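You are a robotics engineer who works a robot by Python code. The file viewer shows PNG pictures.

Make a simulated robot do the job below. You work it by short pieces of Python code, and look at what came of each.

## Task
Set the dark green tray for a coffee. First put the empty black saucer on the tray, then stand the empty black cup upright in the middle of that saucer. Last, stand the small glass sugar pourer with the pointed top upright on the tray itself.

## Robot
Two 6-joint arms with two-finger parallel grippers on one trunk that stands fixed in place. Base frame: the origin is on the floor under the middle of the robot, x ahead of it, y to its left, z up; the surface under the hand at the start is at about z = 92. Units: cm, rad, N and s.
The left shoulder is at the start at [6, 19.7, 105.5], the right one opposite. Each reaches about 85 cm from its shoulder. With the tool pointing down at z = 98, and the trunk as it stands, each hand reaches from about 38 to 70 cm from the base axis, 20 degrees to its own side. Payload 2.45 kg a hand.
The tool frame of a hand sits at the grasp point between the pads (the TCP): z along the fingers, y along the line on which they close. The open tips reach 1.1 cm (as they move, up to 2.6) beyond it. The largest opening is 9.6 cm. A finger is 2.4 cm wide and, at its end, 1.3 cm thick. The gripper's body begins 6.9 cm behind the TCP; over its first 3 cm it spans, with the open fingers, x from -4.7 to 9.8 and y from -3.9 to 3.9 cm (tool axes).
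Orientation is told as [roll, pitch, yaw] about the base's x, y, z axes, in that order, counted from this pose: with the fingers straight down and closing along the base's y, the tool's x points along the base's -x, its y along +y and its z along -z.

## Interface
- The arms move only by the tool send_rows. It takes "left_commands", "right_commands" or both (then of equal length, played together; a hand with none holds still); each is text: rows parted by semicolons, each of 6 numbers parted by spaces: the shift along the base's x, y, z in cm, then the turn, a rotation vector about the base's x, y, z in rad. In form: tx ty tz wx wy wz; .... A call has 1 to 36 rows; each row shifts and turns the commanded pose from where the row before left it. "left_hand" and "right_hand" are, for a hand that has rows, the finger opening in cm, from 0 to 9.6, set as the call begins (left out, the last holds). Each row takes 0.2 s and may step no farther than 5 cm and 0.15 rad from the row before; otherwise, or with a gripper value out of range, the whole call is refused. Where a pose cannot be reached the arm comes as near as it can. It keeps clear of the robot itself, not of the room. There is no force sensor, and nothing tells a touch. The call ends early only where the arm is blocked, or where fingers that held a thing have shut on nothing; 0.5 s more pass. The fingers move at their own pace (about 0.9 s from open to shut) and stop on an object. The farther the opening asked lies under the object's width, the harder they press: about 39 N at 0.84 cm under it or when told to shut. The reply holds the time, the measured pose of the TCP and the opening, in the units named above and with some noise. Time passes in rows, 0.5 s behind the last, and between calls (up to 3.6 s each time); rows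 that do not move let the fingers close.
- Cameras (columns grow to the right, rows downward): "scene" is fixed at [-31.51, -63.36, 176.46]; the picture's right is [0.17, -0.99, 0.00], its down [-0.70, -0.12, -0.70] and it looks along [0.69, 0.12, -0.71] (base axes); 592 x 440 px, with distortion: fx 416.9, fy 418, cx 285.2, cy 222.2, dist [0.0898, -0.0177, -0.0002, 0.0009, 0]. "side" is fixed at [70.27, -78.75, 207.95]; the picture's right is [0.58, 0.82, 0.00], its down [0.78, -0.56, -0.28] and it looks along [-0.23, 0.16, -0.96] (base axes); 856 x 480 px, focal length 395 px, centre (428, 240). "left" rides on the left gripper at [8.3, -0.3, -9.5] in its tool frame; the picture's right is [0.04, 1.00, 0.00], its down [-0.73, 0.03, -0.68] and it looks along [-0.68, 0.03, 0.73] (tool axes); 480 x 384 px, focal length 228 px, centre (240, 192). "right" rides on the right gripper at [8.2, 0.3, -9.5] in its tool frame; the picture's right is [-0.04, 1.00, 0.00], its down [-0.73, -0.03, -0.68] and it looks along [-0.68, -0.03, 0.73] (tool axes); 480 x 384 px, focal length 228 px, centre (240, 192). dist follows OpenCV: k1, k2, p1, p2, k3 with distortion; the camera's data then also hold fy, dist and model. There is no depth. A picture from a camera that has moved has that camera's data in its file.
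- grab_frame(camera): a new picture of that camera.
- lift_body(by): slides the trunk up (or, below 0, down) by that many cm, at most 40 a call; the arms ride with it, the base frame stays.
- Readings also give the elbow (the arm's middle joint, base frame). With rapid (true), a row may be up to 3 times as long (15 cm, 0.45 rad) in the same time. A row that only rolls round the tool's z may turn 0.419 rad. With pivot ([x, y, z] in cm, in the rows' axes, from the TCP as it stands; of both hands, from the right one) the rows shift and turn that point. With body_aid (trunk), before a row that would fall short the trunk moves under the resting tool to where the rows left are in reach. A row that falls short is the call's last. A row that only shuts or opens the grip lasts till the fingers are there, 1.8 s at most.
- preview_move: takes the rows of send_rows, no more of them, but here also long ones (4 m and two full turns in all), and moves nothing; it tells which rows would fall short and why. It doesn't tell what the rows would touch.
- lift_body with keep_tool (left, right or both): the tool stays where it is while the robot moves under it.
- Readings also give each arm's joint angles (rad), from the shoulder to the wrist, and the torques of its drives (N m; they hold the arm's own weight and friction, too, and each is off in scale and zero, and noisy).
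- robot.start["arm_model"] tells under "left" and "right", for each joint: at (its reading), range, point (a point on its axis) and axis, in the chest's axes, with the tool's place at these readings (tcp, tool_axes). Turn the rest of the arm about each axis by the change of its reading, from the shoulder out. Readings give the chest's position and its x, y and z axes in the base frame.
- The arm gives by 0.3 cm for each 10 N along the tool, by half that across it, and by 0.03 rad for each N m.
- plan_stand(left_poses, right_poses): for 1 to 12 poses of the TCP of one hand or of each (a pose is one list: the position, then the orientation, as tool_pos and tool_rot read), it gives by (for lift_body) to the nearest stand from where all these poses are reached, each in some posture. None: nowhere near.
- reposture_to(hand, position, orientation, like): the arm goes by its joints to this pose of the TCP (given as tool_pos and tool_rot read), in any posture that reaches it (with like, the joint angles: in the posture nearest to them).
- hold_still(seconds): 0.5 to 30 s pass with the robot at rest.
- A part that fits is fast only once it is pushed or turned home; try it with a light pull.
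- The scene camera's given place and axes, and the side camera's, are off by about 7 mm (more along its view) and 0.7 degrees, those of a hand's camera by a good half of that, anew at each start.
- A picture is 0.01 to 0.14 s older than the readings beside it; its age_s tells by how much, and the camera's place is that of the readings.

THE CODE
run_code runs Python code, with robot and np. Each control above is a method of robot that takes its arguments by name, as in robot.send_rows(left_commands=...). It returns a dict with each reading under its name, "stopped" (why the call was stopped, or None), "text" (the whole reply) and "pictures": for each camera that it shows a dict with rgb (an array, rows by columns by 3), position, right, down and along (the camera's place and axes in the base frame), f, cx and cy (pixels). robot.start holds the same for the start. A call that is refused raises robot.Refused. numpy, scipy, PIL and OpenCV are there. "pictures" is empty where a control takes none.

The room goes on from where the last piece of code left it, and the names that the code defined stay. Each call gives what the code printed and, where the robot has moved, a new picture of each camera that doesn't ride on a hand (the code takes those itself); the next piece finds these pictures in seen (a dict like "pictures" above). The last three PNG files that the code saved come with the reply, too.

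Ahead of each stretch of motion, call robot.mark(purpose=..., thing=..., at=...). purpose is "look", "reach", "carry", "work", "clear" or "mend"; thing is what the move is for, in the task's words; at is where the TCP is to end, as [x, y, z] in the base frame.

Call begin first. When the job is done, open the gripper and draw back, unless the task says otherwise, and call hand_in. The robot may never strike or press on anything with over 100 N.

Request:
begin()

```text
The code runs in /workdir/runs/start0.
clock: 0.0
left_tool_pos: [29.9, -5.26, 124.07]
left_tool_rot: [0.002, -0.001, 0.001]
left_finger_gap: 9.63
left_joint angles: [-1.005, 0.38, 0.0, 1.309, -0.188, 1.745, 1.0]
left_joint torques: [-2.33, -8.37, 0.11, -5.8, 0.02, -0.01, -0.03]
left_elbow: [14.54, 17.3, 138.03]
right_tool_pos: [38.36, -44.85, 121.17]
right_tool_rot: [0.0, 0.0, -0.001]
right_finger_gap: 9.62
right_joint angles: [0.314, 0.126, 0.0, 1.159, -0.337, 1.737, -0.391]
right_joint torques: [-2.46, -9.85, 0.13, -6.03, -0.03, 0.05, 0.01]
right_elbow: [13.31, -33.14, 135.44]
trunk travel left (down, up): [-53.0, 6.0]
chest position: [-0.01, 0.1, 105.32]
chest axes: [[1.0, 0.0, -0.0004], [0.0, 1.0, 0.0], [0.0004, 0.0, 1.0]]
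at 0 s; pictures: scene, side
```

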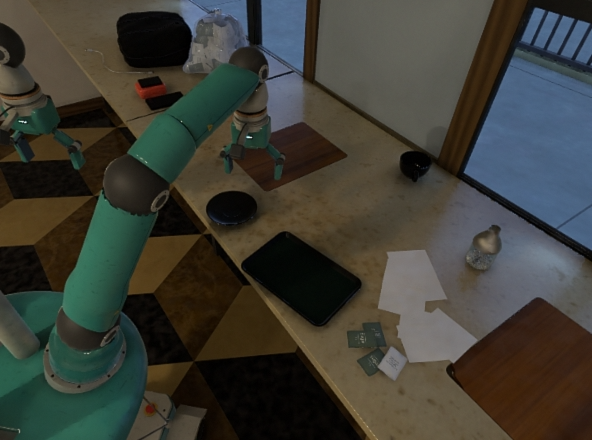

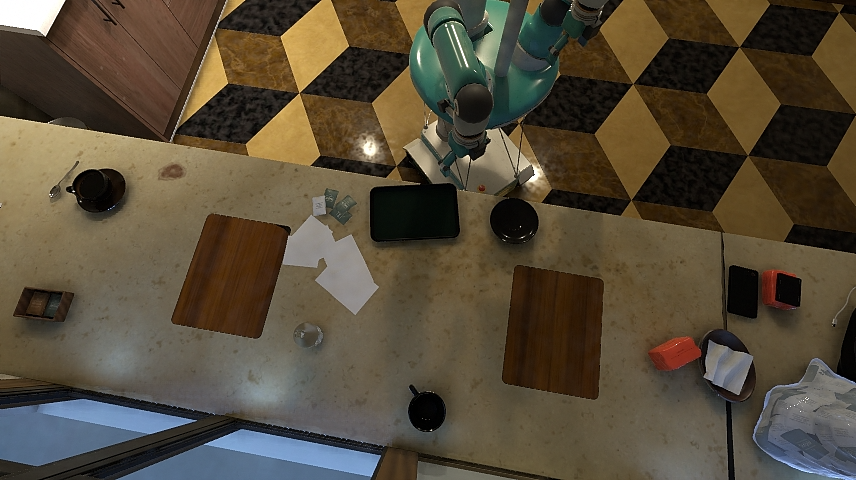

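```python
from PIL import Image
import cv2, json
print(robot.start.keys())
print(robot.start['arm_model'])
P=robot.start['pictures']
for k,v in P.items():
    print(k,{a:b for a,b in v.items() if a!='rgb'})
def crop(p,box,s,name,g=1.0):
    im=p['rgb'] if isinstance(p,dict) else p
    im=(255*(im/255.)**g).astype(np.uint8)
    I=Image.fromarray(im).crop(box); I=I.resize((I.width*s,I.height*s),Image.BICUBIC); I.save(name)
crop(P['scene'],(180,120,540,360),3,'a.png',0.6)
crop(P['side'],(270,160,570,450),4,'b.png',0.6)
r=robot.grab_frame(camera='right'); p=r['pictures']['right']; print({a:b for a,b in p.items() if a!='rgb'}); crop(p,(0,0,480,384),2,'c.png',0.7)
pr0=p
```

```text
dict_keys(['stopped', 'text', 'clock', 'left_tool_pos', 'left_tool_rot', 'left_finger_gap', 'left_joint angles', 'left_joint torques', 'left_elbow', 'right_tool_pos', 'right_tool_rot', 'right_finger_gap', 'right_joint angles', 'right_joint torques', 'right_elbow', 'trunk travel left (down, up)', 'chest position', 'chest axes', 'pictures', 'arm_model'])
{'left': {'at': [-1.00479, 0.38083, 0.0, 1.30987, -0.18815, 1.74603, 0.9999], 'range': [[-2.25147, 2.25147], [-1.46608, 2.05949], [0.0, 0.0], [0.03491, 2.56563], [-2.86234, 2.86234], [-2.00713, 2.00713], [-3.00197, 3.00197]], 'point': [[5.97, 14.3, -14.7], [5.96, 19.72, 0.15], [7.96, 19.96, 9.99], [14.39, 17.45, 32.67], [19.47, 10.76, 37.7], [29.8, -5.3, 41.1], [29.8, -5.3, 34.1]], 'axis': [[-0.0004, 0.3429, 0.9394], [0.8441, 0.5038, -0.1836], [0.0, 0.0, 0.0], [0.8441, 0.5038, -0.1836], [-0.5324, 0.8282, -0.1752], [0.8412, 0.5408, 0.0005], [-0.0009, 0.0005, 1.0]], 'slides': [False, False, False, False, False, False, False], 'tcp': [29.82, -5.31, 18.94], 'tool_axes': [[-1.0, -0.0005, -0.0009], [-0.0005, 1.0, -0.0005], [0.0009, -0.0005, -1.0]]}, 'right':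 {'at': [0.31468, 0.12549, 0.0, 1.15803, -0.3365, 1.7359, -0.39095], 'range': [[-2.25147, 2.25147], [-1.46608, 2.05949], [0.0, 0.0], [0.03491, 2.56563], [-2.86234, 2.86234], [-2.00713, 2.00713], [-3.00197, 3.00197]], 'point': [[5.97, -14.29, -14.7], [5.96, -19.72, 0.15], [7.15, -23.5, 9.38], [13.28, -33.2, 30.12], [20.65, -37.5, 34.93], [38.33, -44.79, 38.12], [38.34, -44.79, 31.12]], 'axis': [[0.0004, 0.3429, -0.9394], [0.3094, 0.8932, 0.3261], [0.0, 0.0, 0.0], [0.3094, 0.8932, 0.3261], [0.9119, -0.376, 0.1647], [0.3811, 0.9245, 0.0005], [0.0004, 0.0003, -1.0]], 'slides': [False, False, False, False, False, False, False], 'tcp': [38.34, -44.79, 15.96], 'tool_axes': [[-1.0, 0.0001, -0.0004], [0.0001, 1.0, 0.0003], [0.0004, 0.0003, -1.0]]}}
scene {'position': array([-31.51, -63.36, 176.46]), 'right': array([ 0.1679, -0.9858,  0.    ]), 'down': array([-0.7001, -0.1193, -0.704 ]), 'along': array([ 0.694 ,  0.1182, -0.7102]), 'f': 416.9, 'cx': 285.2, 'cy': 222.2, 'fy': 418.0, 'dist': array([ 0.0898, -0.0177, -0.0002,  0.0009,  0.    ]), 'model': 'radial', 'age_s': 0.124}
right {'position': array([ 30.24, -44.42, 130.54]), 'right': array([ 4.230e-02,  9.991e-01, -4.000e-04]), 'down': array([ 0.7344, -0.0308,  0.678 ]), 'along': array([ 0.6774, -0.029 , -0.7351]), 'f': 228.5, 'cx': 240.0, 'cy': 192.0, 'age_s': 0.103}
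left {'position': array([ 21.62,  -5.58, 133.49]), 'right': array([-4.000e-02,  9.992e-01, -5.000e-04]), 'down': array([0.7339, 0.0298, 0.6786]), 'along': array([ 0.6781,  0.0268, -0.7345]), 'f': 228.5, 'cx': 240.0, 'cy': 192.0, 'age_s': 0.115}
side {'position': array([ 70.27, -78.75, 207.95]), 'right': array([0.578 , 0.8161, 0.    ]), 'down': array([ 0.7837, -0.555 , -0.279 ]), 'along': array([-0.2277,  0.1613, -0.9603]), 'f': 395.3, 'cx': 428.0, 'cy': 240.0, 'age_s': 0.104}
{'position': array([ 30.24, -44.42, 130.54]), 'right': array([ 4.230e-02,  9.991e-01, -4.000e-04]), 'down': array([ 0.7344, -0.0308,  0.678 ]), 'along': array([ 0.6774, -0.029 , -0.7351]), 'f': 228.5, 'cx': 240.0, 'cy': 192.0, 'age_s': 0.103}
at 0 s; pictures: a.png, b.png, c.png
```

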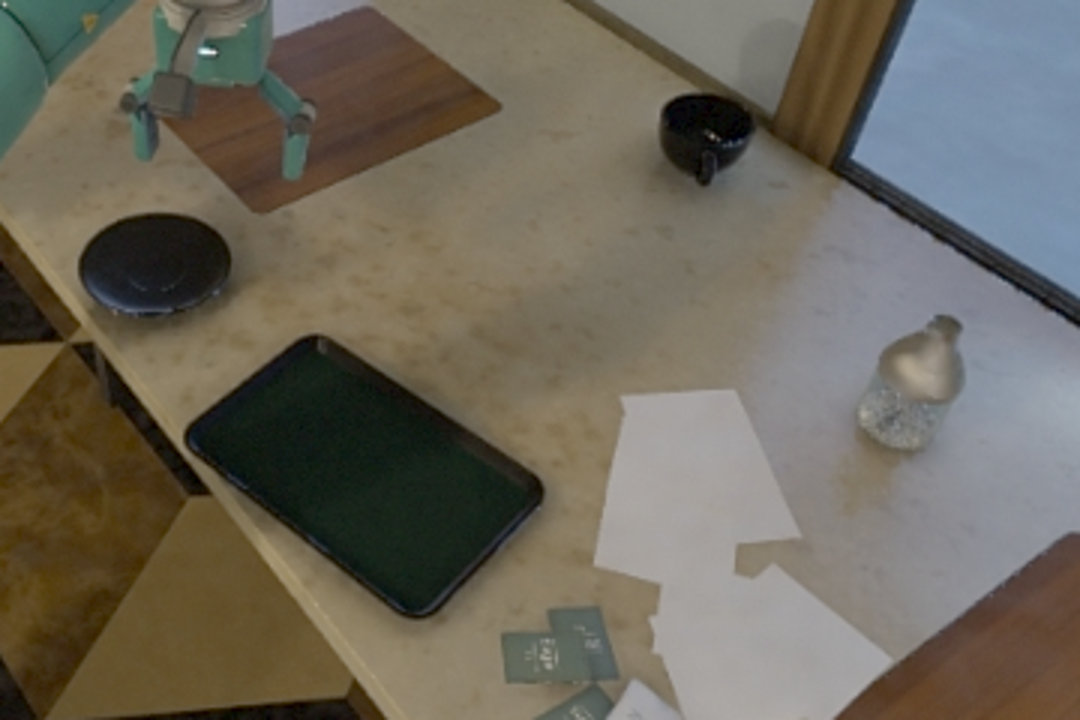

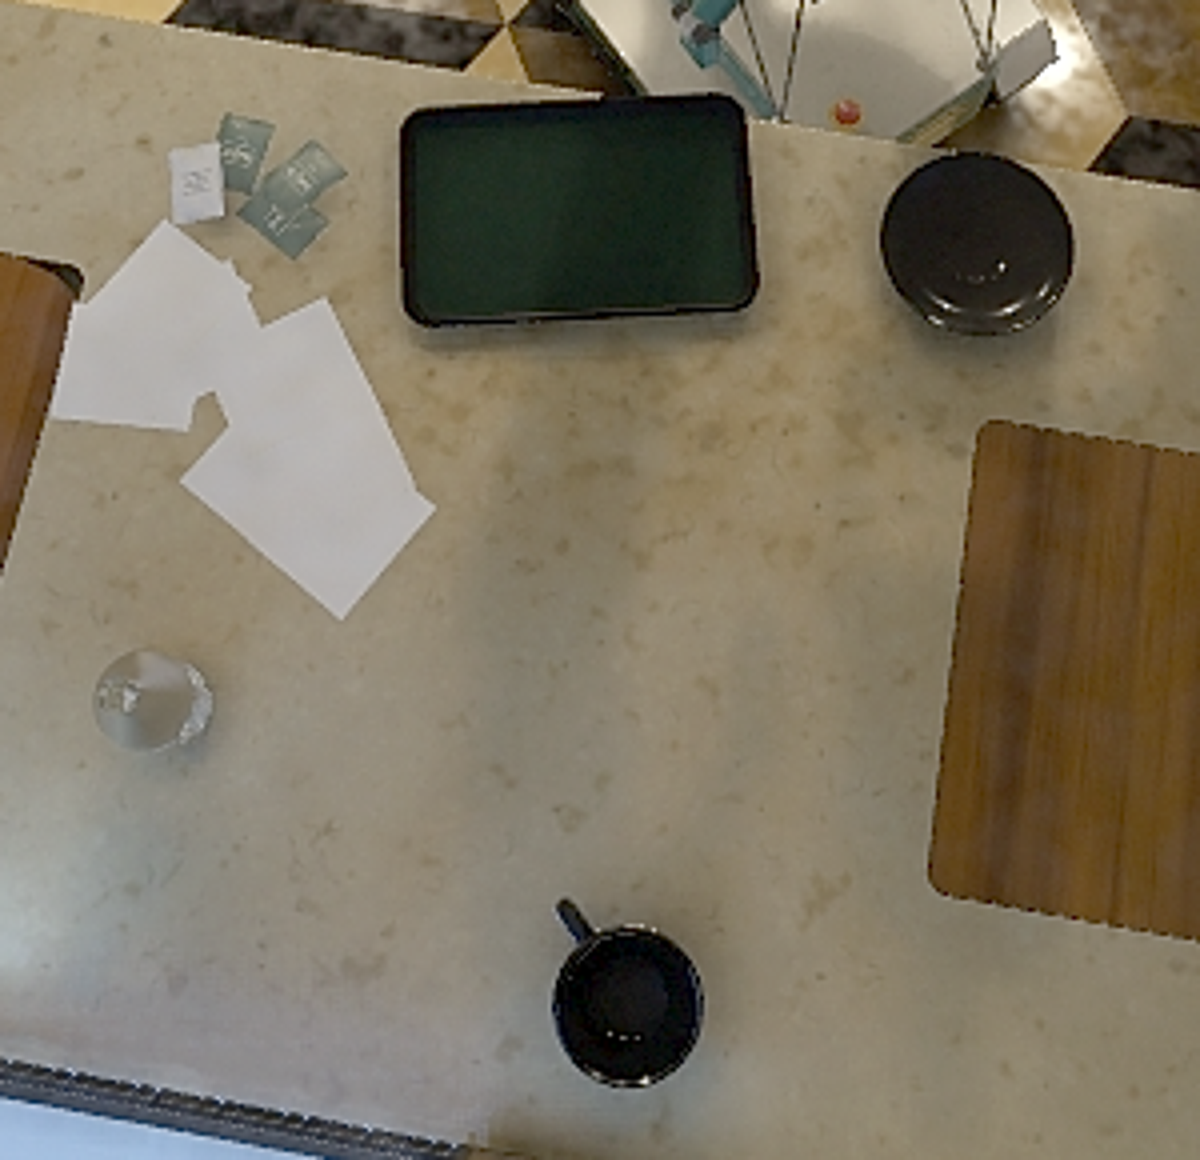

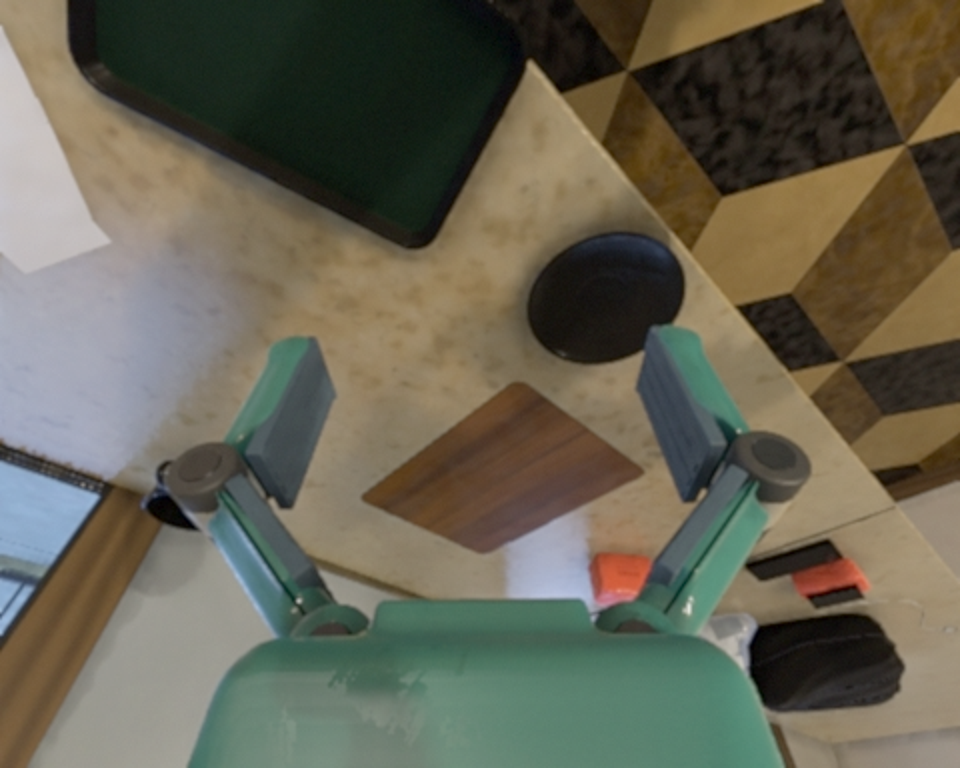

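```python
def ray(p,u,v):
    if 'dist' in p:
        K=np.array([[p['f'],0,p['cx']],[0,p['fy'],p['cy']],[0,0,1]])
        x,y=cv2.undistortPoints(np.array([[[u,v]]],float),K,np.array(p['dist']))[0,0]
    else: x,y=(u-p['cx'])/p['f'],(v-p['cy'])/p['f']
    d=p['along']+x*p['right']+y*p['down']; return d/np.linalg.norm(d)
def onz(p,u,v,z):
    d=ray(p,u,v); return p['position']+d*(z-p['position'][2])/d[2]
def proj(p,X):
    X=np.atleast_2d(X)-p['position']
    c=np.stack([X@p['right'],X@p['down'],X@p['along']],1)
    if 'dist' in p:
        K=np.array([[p['f'],0,p['cx']],[0,p['fy'],p['cy']],[0,0,1]])
        return cv2.projectPoints(c,np.zeros(3),np.zeros(3),K,np.array(p['dist']))[0][:,0]
    return np.stack([p['cx']+p['f']*c[:,0]/c[:,2],p['cy']+p['f']*c[:,1]/c[:,2]],1)
def tri(*obs):
    A=np.zeros((3,3));b=np.zeros(3)
    for p,u,v in obs:
        d=ray(p,u,v);M=np.eye(3)-np.outer(d,d);A+=M;b+=M@p['position']
    X=np.linalg.solve(A,b)
    return X,[np.round(proj(p,X)[0]-[u,v],1) for p,u,v in obs]
def avg(cam,n=8):
    ims=[]
    for i in range(n):
        p=robot.grab_frame(camera=cam)['pictures'][cam]; ims.append(p['rgb'].astype(float))
    p=dict(p); p['rgb']=np.mean(ims,0); return p
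S0=avg('scene');D0=avg('side');R0=avg('right');L0=avg('left')
def multi(items,name,g=0.5,size=600):
    out=[]
    for p,(cx,cy),h in items:
        im=(255*(np.clip(p['rgb'],0,255)/255.)**g).astype(np.uint8)
        I=Image.fromarray(im).crop((cx-h,cy-h,cx+h,cy+h)).resize((size,size),Image.BICUBIC); out.append(np.array(I))
    Image.fromarray(np.hstack(out)).save(name)
multi([(S0,(232,208),30),(D0,(514,220),30),(R0,(303,148),50)],'a.png')
multi([(S0,(415,166),20),(D0,(426,408),30)],'b.png')
multi([(S0,(484,247),30),(D0,(308,335),20)],'c.png',0.8)
```

```text
at 0 s; pictures: a.png, b.png, c.png
```

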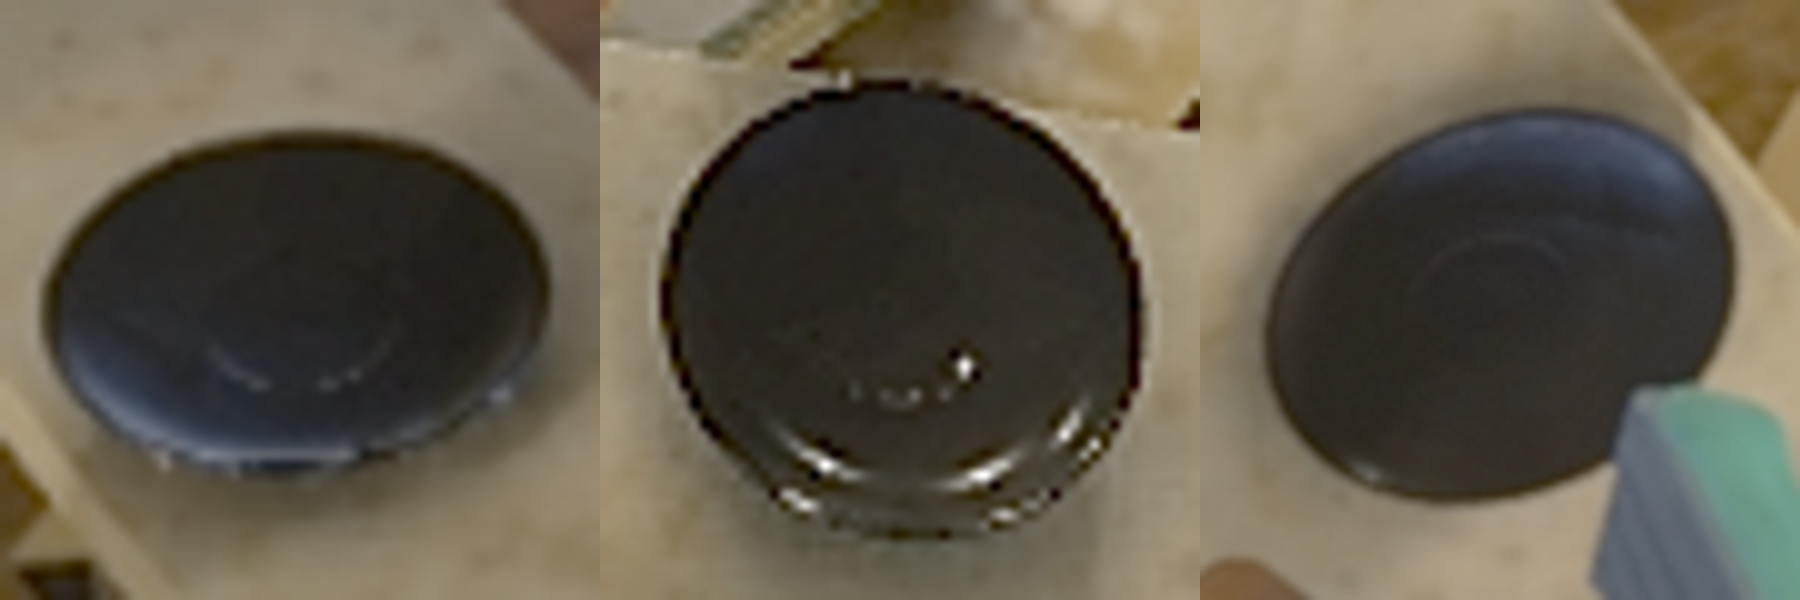

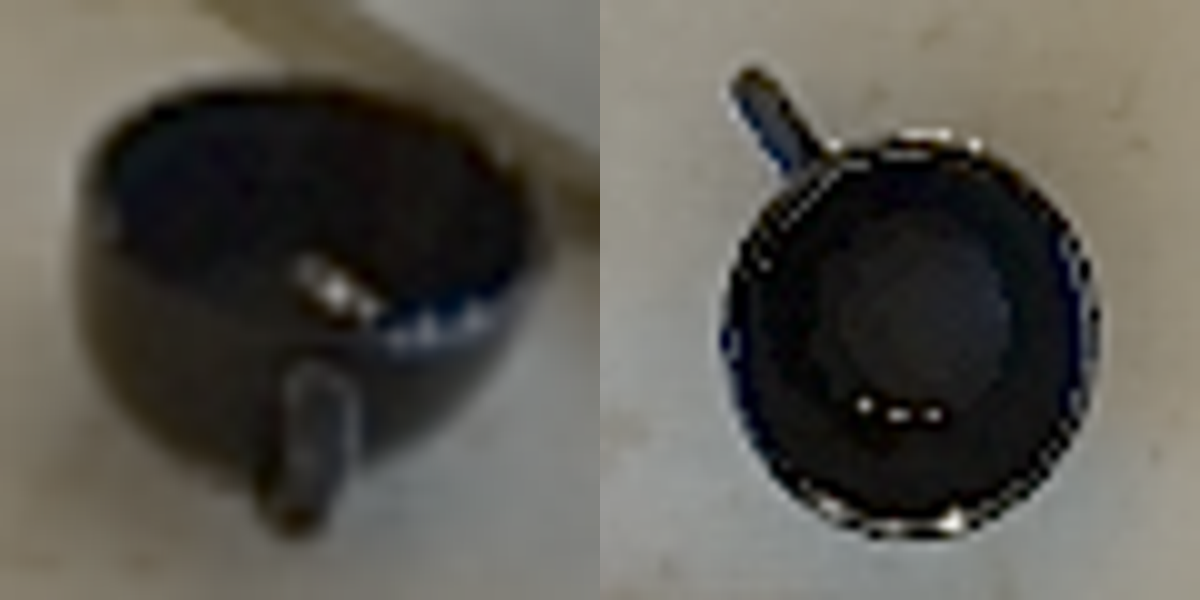

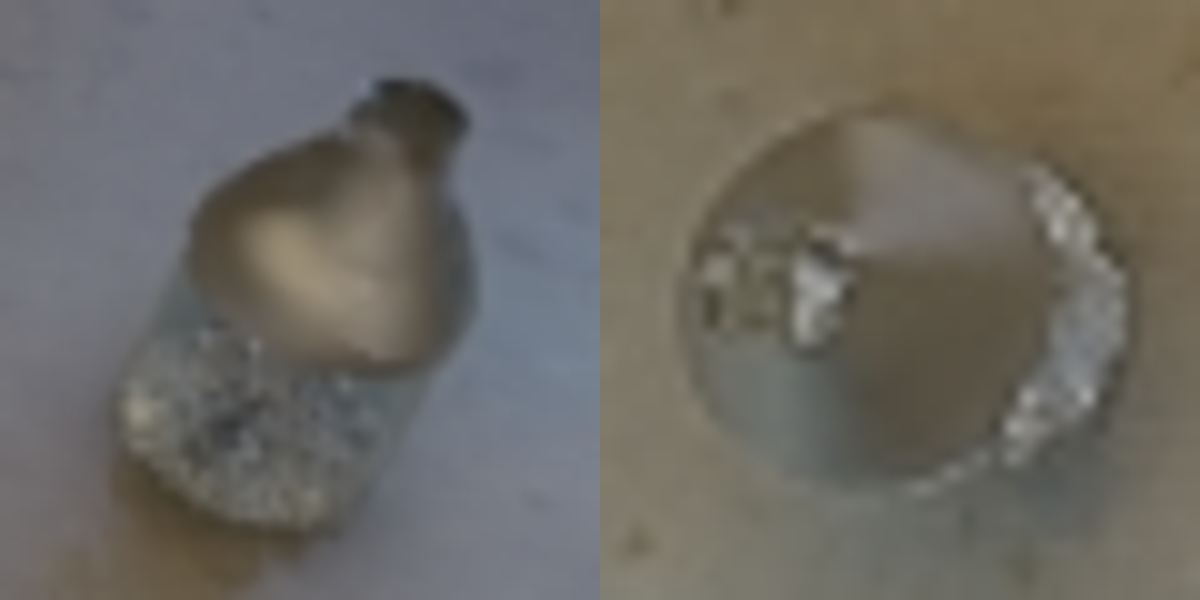

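```python
def grid(p,box,s,name,g=0.6,step=10,marks=None):
    from PIL import ImageDraw
    im=(255*(np.clip(p['rgb'],0,255)/255.)**g).astype(np.uint8)
    I=Image.fromarray(im).crop(box); I=I.resize((I.width*s,I.height*s),Image.BICUBIC)
    d=ImageDraw.Draw(I)
    if step:
        for x in range((box[0]//step+1)*step,box[2],step):
            X=(x-box[0]+.5)*s; d.line([X,0,X,8],fill='yellow'); d.text((X+2,8),str(x),fill='yellow')
        for y in range((box[1]//step+1)*step,box[3],step):
            Y=(y-box[1]+.5)*s; d.line([0,Y,8,Y],fill='yellow'); d.text((10,Y-5),str(y),fill='yellow')
    if marks is not None:
        for col,X in marks:
            for u,v in proj(p,X):
                x=(u-box[0]+.5)*s;y=(v-box[1]+.5)*s; d.ellipse([x-1.2,y-1.2,x+1.2,y+1.2],fill=col)
    I.save(name)
grid(L0,(0,0,480,384),2,'a.png',step=40)
grid(S0,(220,110,500,390),4,'b.png',step=20)
grid(D0,(270,170,620,410),4,'c.png',step=20)
```

```text
at 0 s; pictures: a.png, b.png, c.png
```

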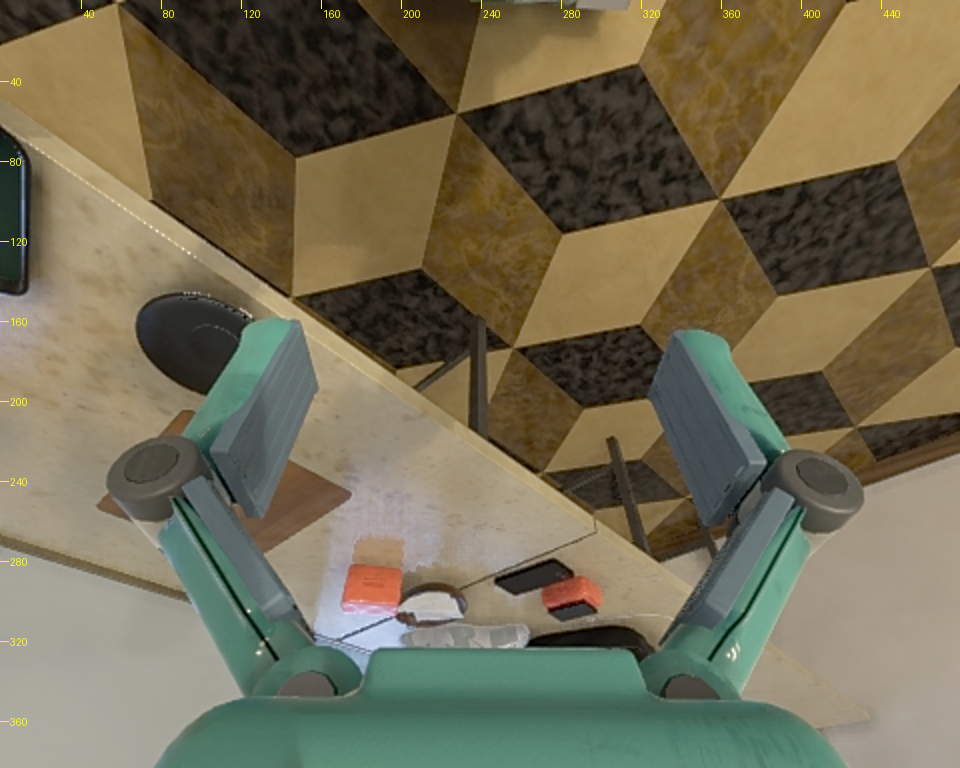

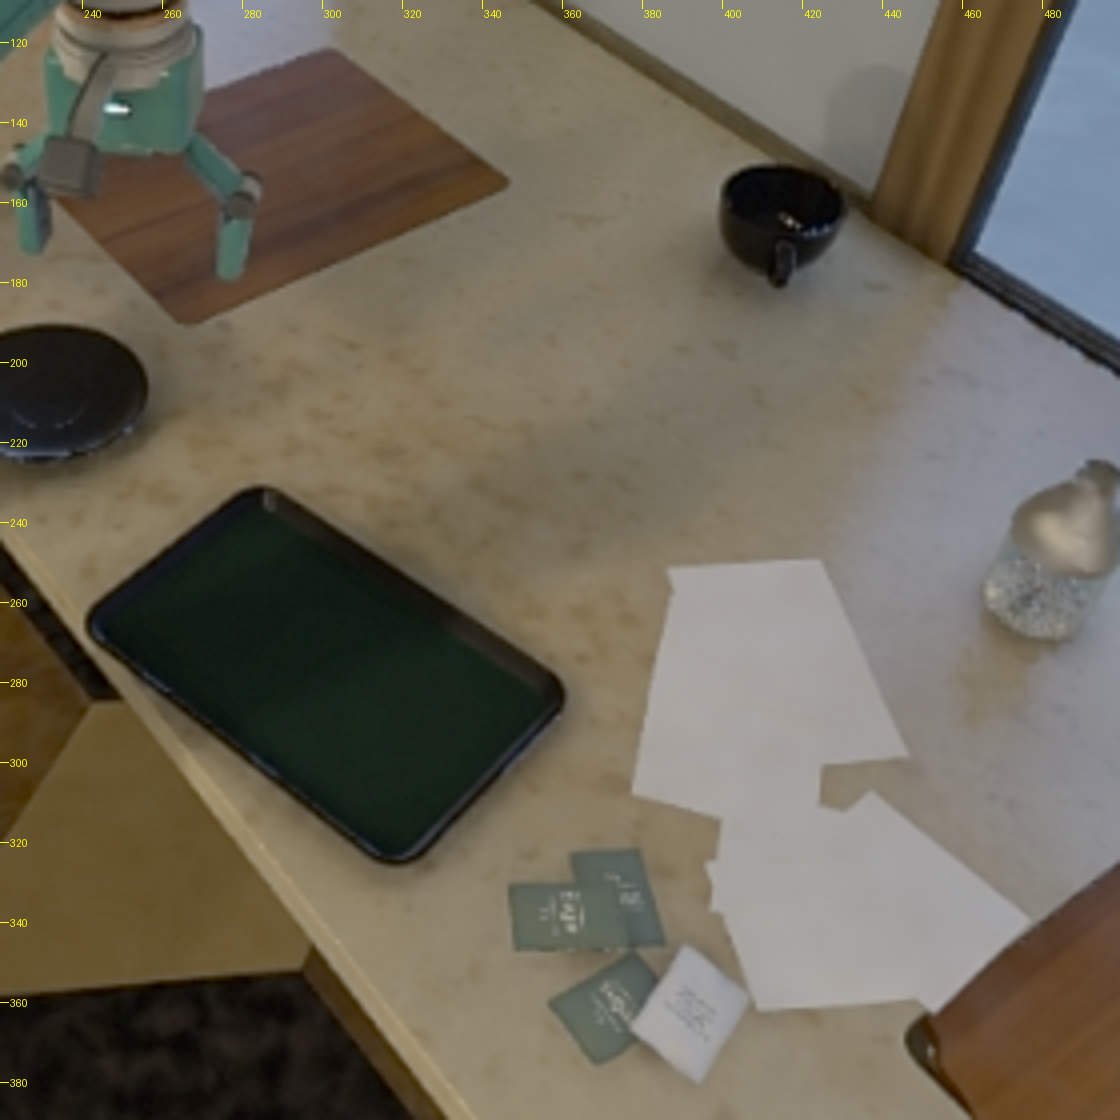

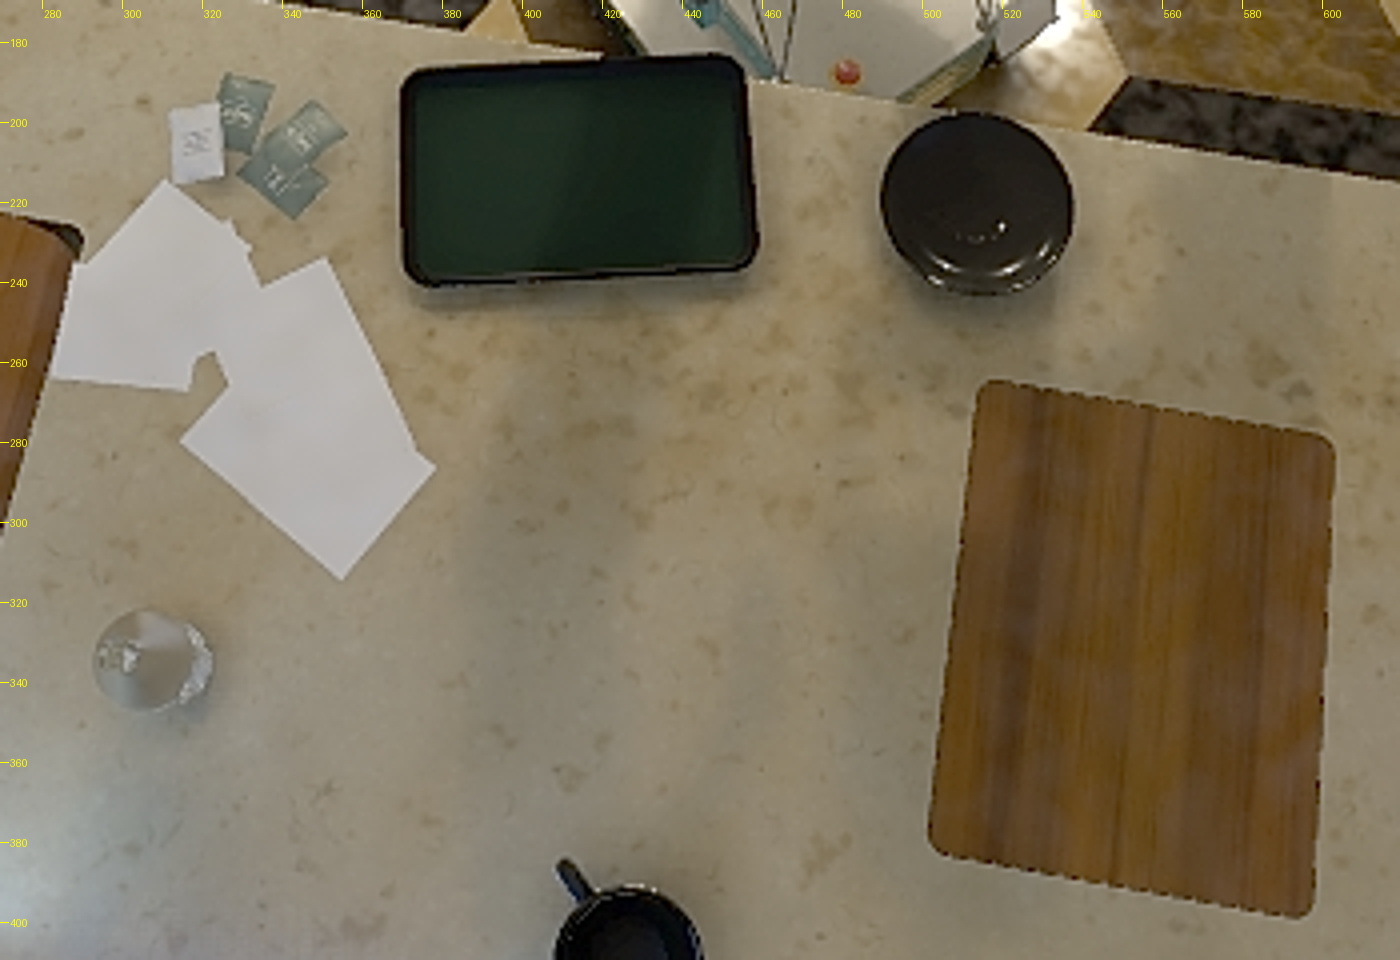

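```python
from scipy.optimize import least_squares
from scipy.spatial.transform import Rotation as Rot
F={'A':dict(S=(386.75,252),D=(379,286.75),R=(55.5,121)),
'B':dict(S=(425.25,249.75),D=(355.5,315),R=(12,136.5)),
'C':dict(S=(447.25,299),D=(315,280.25)),
'D':dict(S=(378,308.5),D=(351.5,234.25)),
'E':dict(S=(409.25,362.5),D=(311.25,215)),
'M1':dict(S=(266.5,191.75),D=(514.5,264.25),R=(259,188.5)),
'M2':dict(S=(348.5,155.5),D=(501.5,383.25),R=(178.5,249),L=(46.5,253)),
'M3':dict(S=(302.75,121),D=(598.25,400.25),R=(241,277.5)),
'M4':dict(D=(604.25,278.75),R=(324,236),L=(177.5,247))}
C0=dict(S=S0,D=D0,R=R0,L=L0)
for k,f in F.items():
    print(k,*tri(*[(C0[c],*uv) for c,uv in f.items()]))
def adj(p,x):
    q=dict(p);R=Rot.from_rotvec(x[3:6]).as_matrix()
    q['position']=p['position']+x[:3]
    for a in('right','down','along'):q[a]=R@p[a]
    return q
names=list(F)
def res(x):
    r=[];cams={}
    for i,c in enumerate('SDRL'):
        cams[c]=adj(C0[c],x[6*i:6*i+6]); k=1 if i<2 else .55
        r+=list(x[6*i:6*i+3]/(0.5*k))+list(x[6*i+3:6*i+6]/(0.008*k))
    z=x[24]; r.append((z-92)/0.6)
    for j,n in enumerate(names):
        X=np.r_[x[25+2*j:27+2*j],z+(0.2 if n[0]=='M' else 0.05)]
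        for c,uv in F[n].items(): r+=list((proj(cams[c],X)[0]-uv)/0.6)
    return np.array(r)
x0=np.r_[np.zeros(24),92,np.concatenate([onz(D0,*F[n]['D'],92)[:2] for n in names])]
sol=least_squares(res,x0); x=sol.x
np.set_printoptions(precision=3,suppress=True,linewidth=150)
print(x[:24].reshape(4,6),x[24],sol.cost); print(sol.fun[25:])
CX={c:x[6*i:6*i+6] for i,c in enumerate('SDRL')}
S1,D1,R1,L1=[adj(C0[c],CX[c]) for c in 'SDRL']
print(np.sqrt(np.diag(np.linalg.inv(sol.jac.T@sol.jac)))[24:29])
```

```text
A [ 46.47101669 -78.66520061  90.95301961] [array([ 3.1, -2.2]), array([3.1, 0. ]), array([-1.9, -6.1])]
B [ 49.32374554 -88.87928053  90.76253388] [array([ 3.3, -2.4]), array([ 2.9, -0.2]), array([-1.2, -5.4])]
C [ 33.29079536 -93.09676501  90.4736429 ] [array([4.2, 0.8]), array([ 3. , -1.2])]
D [ 27.37353799 -76.56720315  90.72151483] [array([3.4, 0.8]), array([ 2.4, -1.1])]
E [ 14.87014939 -83.33850272  90.90978414] [array([4.8, 1.3]), array([ 3. , -1.1])]
M1 [ 64.09191195 -41.74031679  91.72748934] [array([ 1.7, -1.5]), array([ 2. , -0.8]), array([-0.7, -3.3])]
M2 [ 88.28203442 -65.6375446   91.61772711] [array([ 2.2, -3.4]), array([ 2.6, -1.7]), array([-0.9, -0.7]), array([ 0.9, -3.5])]
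M3 [107.09517566 -47.09721297  91.01378532] [array([ 1.6, -1.6]), array([ 0.6, -1. ]), array([ 0.7, -1.8])]
M4 [ 83.13007041 -23.19979602  92.35154431] [array([2. , 0.1]), array([0.7, 0.4]), array([-1.6, -1.6])]
[[ 0.351 -0.02   0.31  -0.009 -0.01   0.001]
 [ 0.319  0.179 -0.161  0.004 -0.007 -0.007]
 [-0.221 -0.06   0.19   0.001 -0.005 -0.001]
 [ 0.018  0.012 -0.138  0.003  0.002  0.001]] 91.53807128507134 9.140552650027024
[-0.09  -0.339  0.111  0.564  0.029 -0.535 -0.183 -0.484 -0.602  0.018  0.157 -0.189  0.138  0.115  0.241  0.012 -0.167 -0.255 -0.379 -0.089  0.203
  0.008  0.264 -0.145 -0.767  0.708  0.586  0.172 -0.761  0.072  0.633  0.023  0.503 -0.748 -0.747  0.748  0.408 -0.218  0.383  0.061 -0.466  0.111
  0.916  0.487  0.002  0.278  0.475 -0.123 -0.368  0.012]
[0.323 0.288 0.323 0.304 0.362]
at 0 s; pictures: none, as the robot has not moved
```

```python
from scipy.ndimage import map_coordinates
def edge(p,c,r0,r1,angs,frac=0.5):
    g=np.clip(p['rgb'],0,255)[...,0].astype(float)
    out=[]
    for a in angs:
        rr=np.arange(r0,r1,0.1); u=c[0]+rr*np.cos(a); v=c[1]+rr*np.sin(a)
        s=map_coordinates(g,[v-.5,u-.5],order=1)
        d=np.convolve(np.gradient(s),np.ones(11),'same'); d[:6]=0; d[-6:]=0
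        i=np.argmax(d); out.append((u[i],v[i]))
    return np.array(out)
A=np.radians(np.arange(0,360,6))
eS=edge(S0,(231.7,208.5),13,30,A); eD=edge(D0,(514,221),20,28,A)
eR=edge(R0,(303,148),27,46,A[(A>1.05)|(A<0.3)])
eL=edge(L0,(100,170),18,40,np.radians(np.arange(95,300,6)))
def fitc(obs,x0):
    def r(x):
        return np.concatenate([[np.linalg.norm(onz(p,u,v,x[2])[:2]-x[:2])-x[3] for u,v in e] for p,e in obs])
    s=least_squares(r,x0,loss='soft_l1',f_scale=0.08); return s.x,np.median(abs(s.fun))
for ob in ([(S1,eS),(D1,eD)],[(S1,eS),(R1,eR)],[(R1,eR),(L1,eL)],[(S1,eS),(D1,eD),(R1,eR),(L1,eL)]):
    print(fitc(ob,[52,-35,94,7.5]))
sau=fitc(ob,[52,-35,94,7.5])[0]
def circ(c,n=60):
    t=np.linspace(0,2*np.pi,n,endpoint=False); return np.c_[c[0]+c[3]*np.cos(t),c[1]+c[3]*np.sin(t),np.full(n,c[2])]
# tray corners
TS=[(285.5,230),(239.5,265.5),(319.5,329),(363.5,283)]
TD=[(460.5,237),(456,183),(369.8,187.5),(370.8,242.5)]
for a,b in zip(TS,TD): print('tray',*tri((S1,*a),(D1,*b)))
# cup
print('cup rim',*tri((S1,395+315/15,146+210/15),(D1,396+31.2,378+33.6)))
print('cup handle',*tri((S1,395+295/15,146+480/15),(D1,396+14.3,378+7)))
print('pour top',*tri((S1,454+42,217+11),(D1,288+135/15,315+282/15)))
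print('pour lid',*tri((S1,454+33.3,217+25.5),(D1,288+270/15,315+303/15)))
print('pour base',*tri((S1,454+24.5,217+43),(D1,288+355/15,315+308/15)))
```

```text
(array([ 54.794, -33.763,  93.624,   7.408]), np.float64(0.07859296899954726))
(array([ 54.888, -33.612,  93.546,   7.399]), np.float64(0.06075071916069241))
(array([ 54.542, -33.681,  93.943,   7.369]), np.float64(0.09811085826782495))
(array([ 54.739, -33.757,  93.692,   7.416]), np.float64(0.10452942810751509))
tray [ 49.248 -50.39   92.944] [array([-0.8, -0.3]), array([-0.6,  0.4])]
tray [ 34.352 -40.954  93.261] [array([-0.8, -0.3]), array([-0.6,  0.4])]
tray [ 19.811 -63.497  93.09 ] [array([0.4, 0.1]), array([ 0.2, -0.1])]
tray [ 34.831 -72.985  92.648] [array([0.8, 0.2]), array([ 0.6, -0.3])]
cup rim [ 82.646 -86.612  97.344] [array([-0.2, -0. ]), array([-0.1,  0.1])]
cup handle [ 74.868 -86.336  96.201] [array([0.5, 0.1]), array([ 0.5, -0.3])]
pour top [  47.771 -102.004  104.559] [array([1. , 0.1]), array([ 0.8, -0.3])]
pour lid [  48.186 -101.748   98.97 ] [array([-0.1,  0. ]), array([-0.1,  0. ])]
pour base [  47.899 -101.779   92.551] [array([0.3, 0. ]), array([ 0.2, -0.1])]
at 0 s; pictures: none, as the robot has not moved
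```

```python
AM=robot.start['arm_model']
def fk(h,q,chest=np.array([-0.01,0.1,105.32]),full=False):
    m=AM[h];R=np.eye(3);t=np.zeros(3);pts=[]
    for i in range(7):
        a=np.array(m['axis'][i]);p=np.array(m['point'][i])
        pts.append(R@p+t+chest)
        if np.linalg.norm(a)<.5: continue
        Ri=Rot.from_rotvec(a/np.linalg.norm(a)*(q[i]-m['at'][i])).as_matrix()
        t=t+R@(p-Ri@p);R=R@Ri
    P=R@np.array(m['tcp'])+t+chest;M=R@np.array(m['tool_axes']).T
    return (P,M,np.array(pts)) if full else (P,M)
rg=np.array(AM['right']['range']);lo=rg[:,0]-1e-6;hi=rg[:,1]+1e-6
for T in ([82.6,-86.6,97],[74.9,-86.3,96],[48,-101.8,97]):
    s=least_squares(lambda q:fk('right',q)[0]-T,AM['right']['at'],bounds=(lo,hi)); print(T,s.x,fk('right',s.x)[0],np.linalg.norm(s.fun))
for pose in ([76,-86,96,0,-1.4,-0.76],[48,-101.8,97,0,-1.4,-1.1],[44,-94,97,0,-1.4,-1.1],[40,-86,97,0,-1.4,-1.1]):
    try: print(pose,robot.plan_stand(right_poses=[pose])['text'])
    except Exception as e: print(e)
print(robot.start['text'])
print([a for a in dir(robot) if not a.startswith('_')])
grid(D0,(0,0,856,480),2,'a.png',step=40); grid(S0,(0,0,592,440),2,'b.png',step=40)
```

```text
[82.6, -86.6, 97] [ 0.71   1.318 -0.     0.229 -0.005 -0.124 -0.392] [ 69.407 -75.069  98.458] 17.582507736305754
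[74.9, -86.3, 96] [ 0.763  1.32  -0.     0.229  0.    -0.124 -0.393] [ 66.442 -78.119  97.162] 11.824213165271422
[48, -101.8, 97] [ 1.087  1.245 -0.     0.229 -0.004 -0.124 -0.394] [ 44.307 -94.581  97.744] 8.143201056751446
[76, -86, 96, 0, -1.4, -0.76] by: None
[48, -101.8, 97, 0, -1.4, -1.1] by: None
[44, -94, 97, 0, -1.4, -1.1] by: None
[40, -86, 97, 0, -1.4, -1.1] by: 0.0
clock: 0.0
left_tool_pos: [29.9, -5.26, 124.07]
left_tool_rot: [0.002, -0.001, 0.001]
left_finger_gap: 9.63
left_joint angles: [-1.005, 0.38, 0.0, 1.309, -0.188, 1.745, 1.0]
left_joint torques: [-2.33, -8.37, 0.11, -5.8, 0.02, -0.01, -0.03]
left_elbow: [14.54, 17.3, 138.03]
right_tool_pos: [38.36, -44.85, 121.17]
right_tool_rot: [0.0, 0.0, -0.001]
right_finger_gap: 9.62
right_joint angles: [0.314, 0.126, 0.0, 1.159, -0.337, 1.737, -0.391]
right_joint torques: [-2.46, -9.85, 0.13, -6.03, -0.03, 0.05, 0.01]
right_elbow: [13.31, -33.14, 135.44]
trunk travel left (down, up): [-53.0, 6.0]
chest position: [-0.01, 0.1, 105.32]
chest axes: [[1.0, 0.0, -0.0004], [0.0, 1.0, 0.0], [0.0004, 0.0, 1.0]]
['Refused', 'start']
at 0 s; pictures: scene, side, a.png, b.png
```

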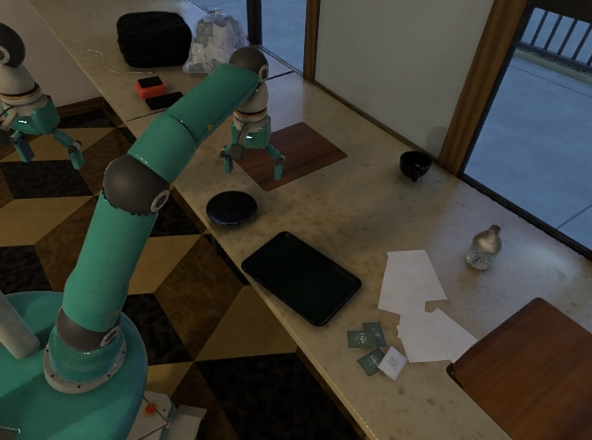

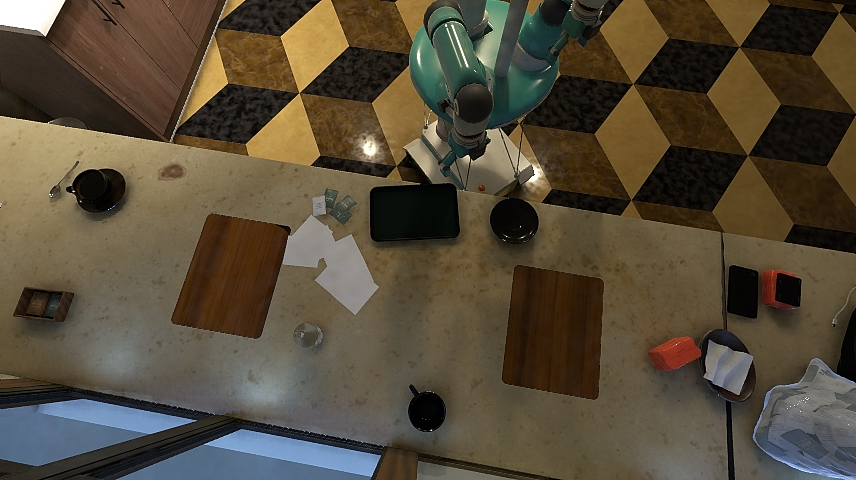

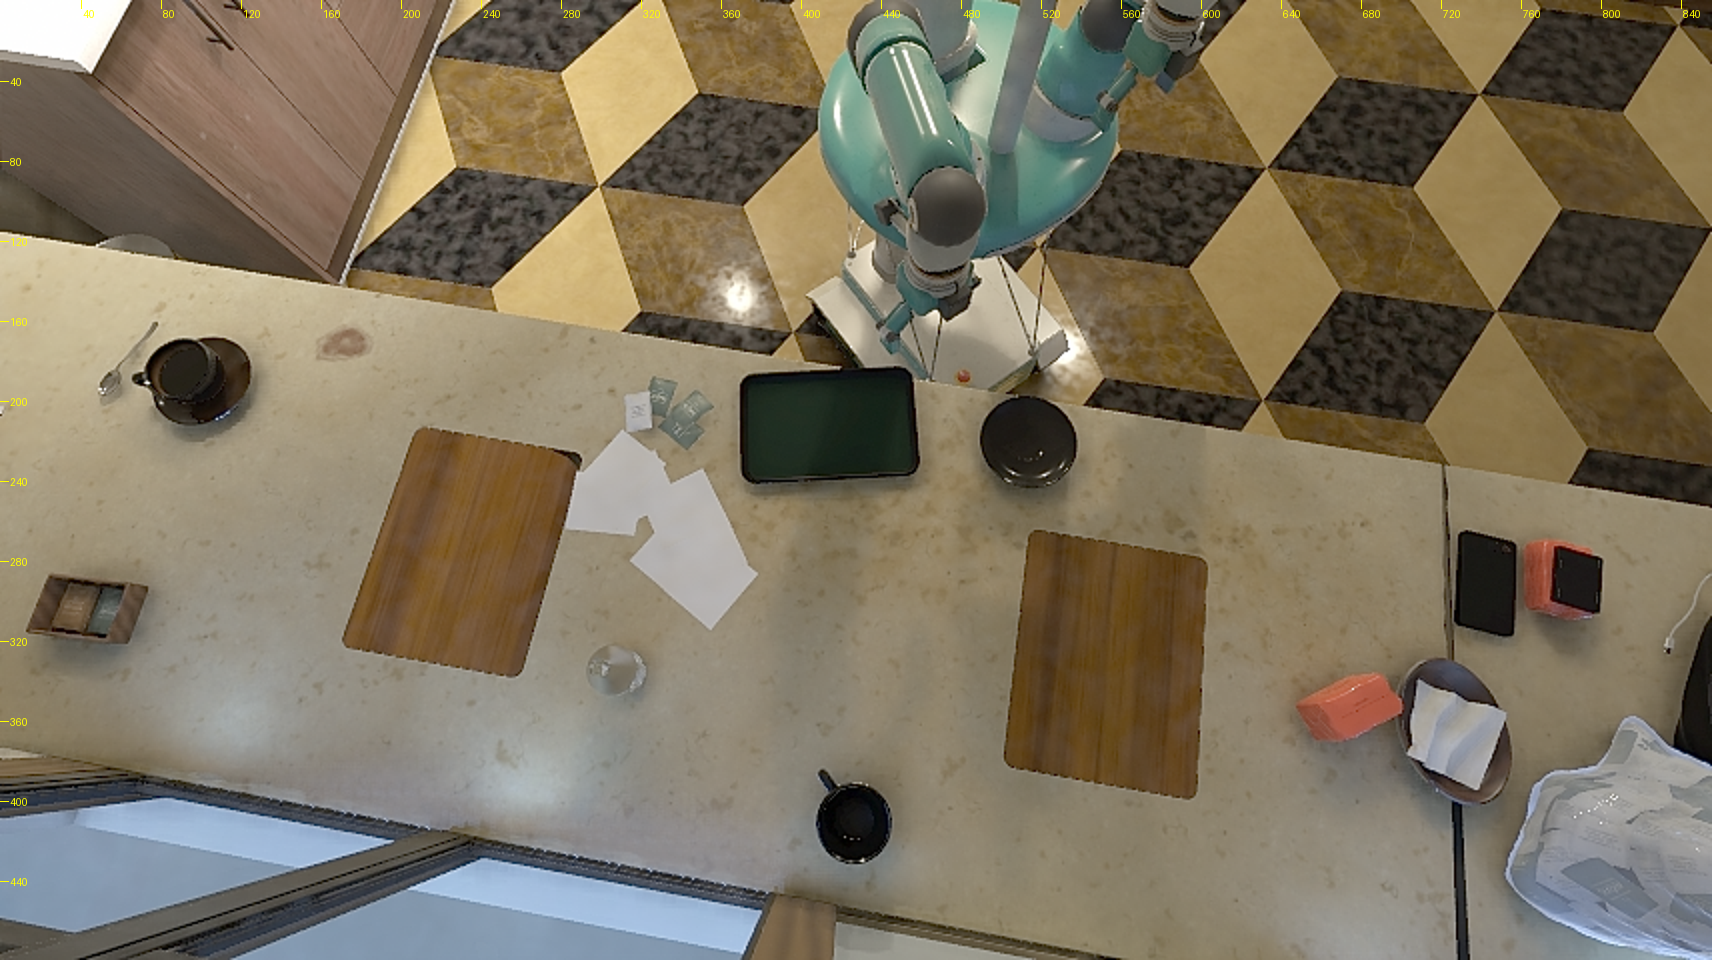

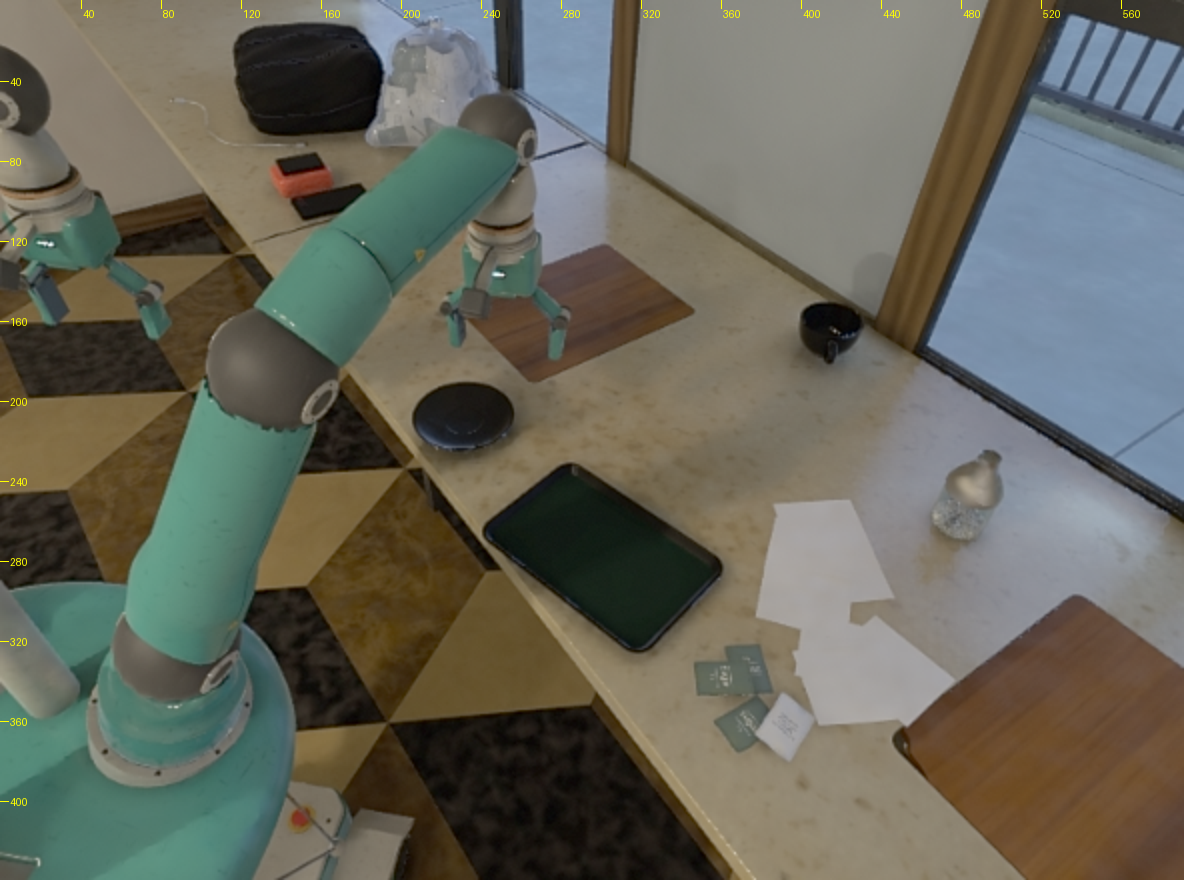

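```python
grid(R0,(20,0,300,140),5,'a.png',g=0.4,step=20)
grid(S0,(225,220,375,340),9,'b.png',g=0.4,step=10)
grid(D0,(360,172,470,250),12,'c.png',g=0.4,step=10)
for u,v in [(0,116),(170,142),(300,163.5),(420,182.5),(470,191.5),(545,202.5),(722,231.5)]: print(onz(D1,u,v,91.6))
for n,j in zip(names,range(99)): print(n,x[25+2*j:27+2*j])
```

```text
[ -73.93  -149.376   91.6  ]
[ -32.324 -107.718   91.6  ]
[ -0.95  -77.098  91.6  ]
[ 27.    -49.416  91.6  ]
[ 38.742 -38.304  91.6  ]
[ 55.456 -21.332  91.6  ]
[94.693 17.075 91.6  ]
A [ 47.325 -78.685]
B [ 50.059 -88.836]
C [ 34.594 -92.945]
D [ 28.788 -76.536]
E [ 16.308 -83.218]
M1 [ 65.396 -41.721]
M2 [ 89.346 -65.899]
M3 [108.311 -47.288]
M4 [ 84.376 -22.841]
at 0 s; pictures: a.png, b.png, c.png
```

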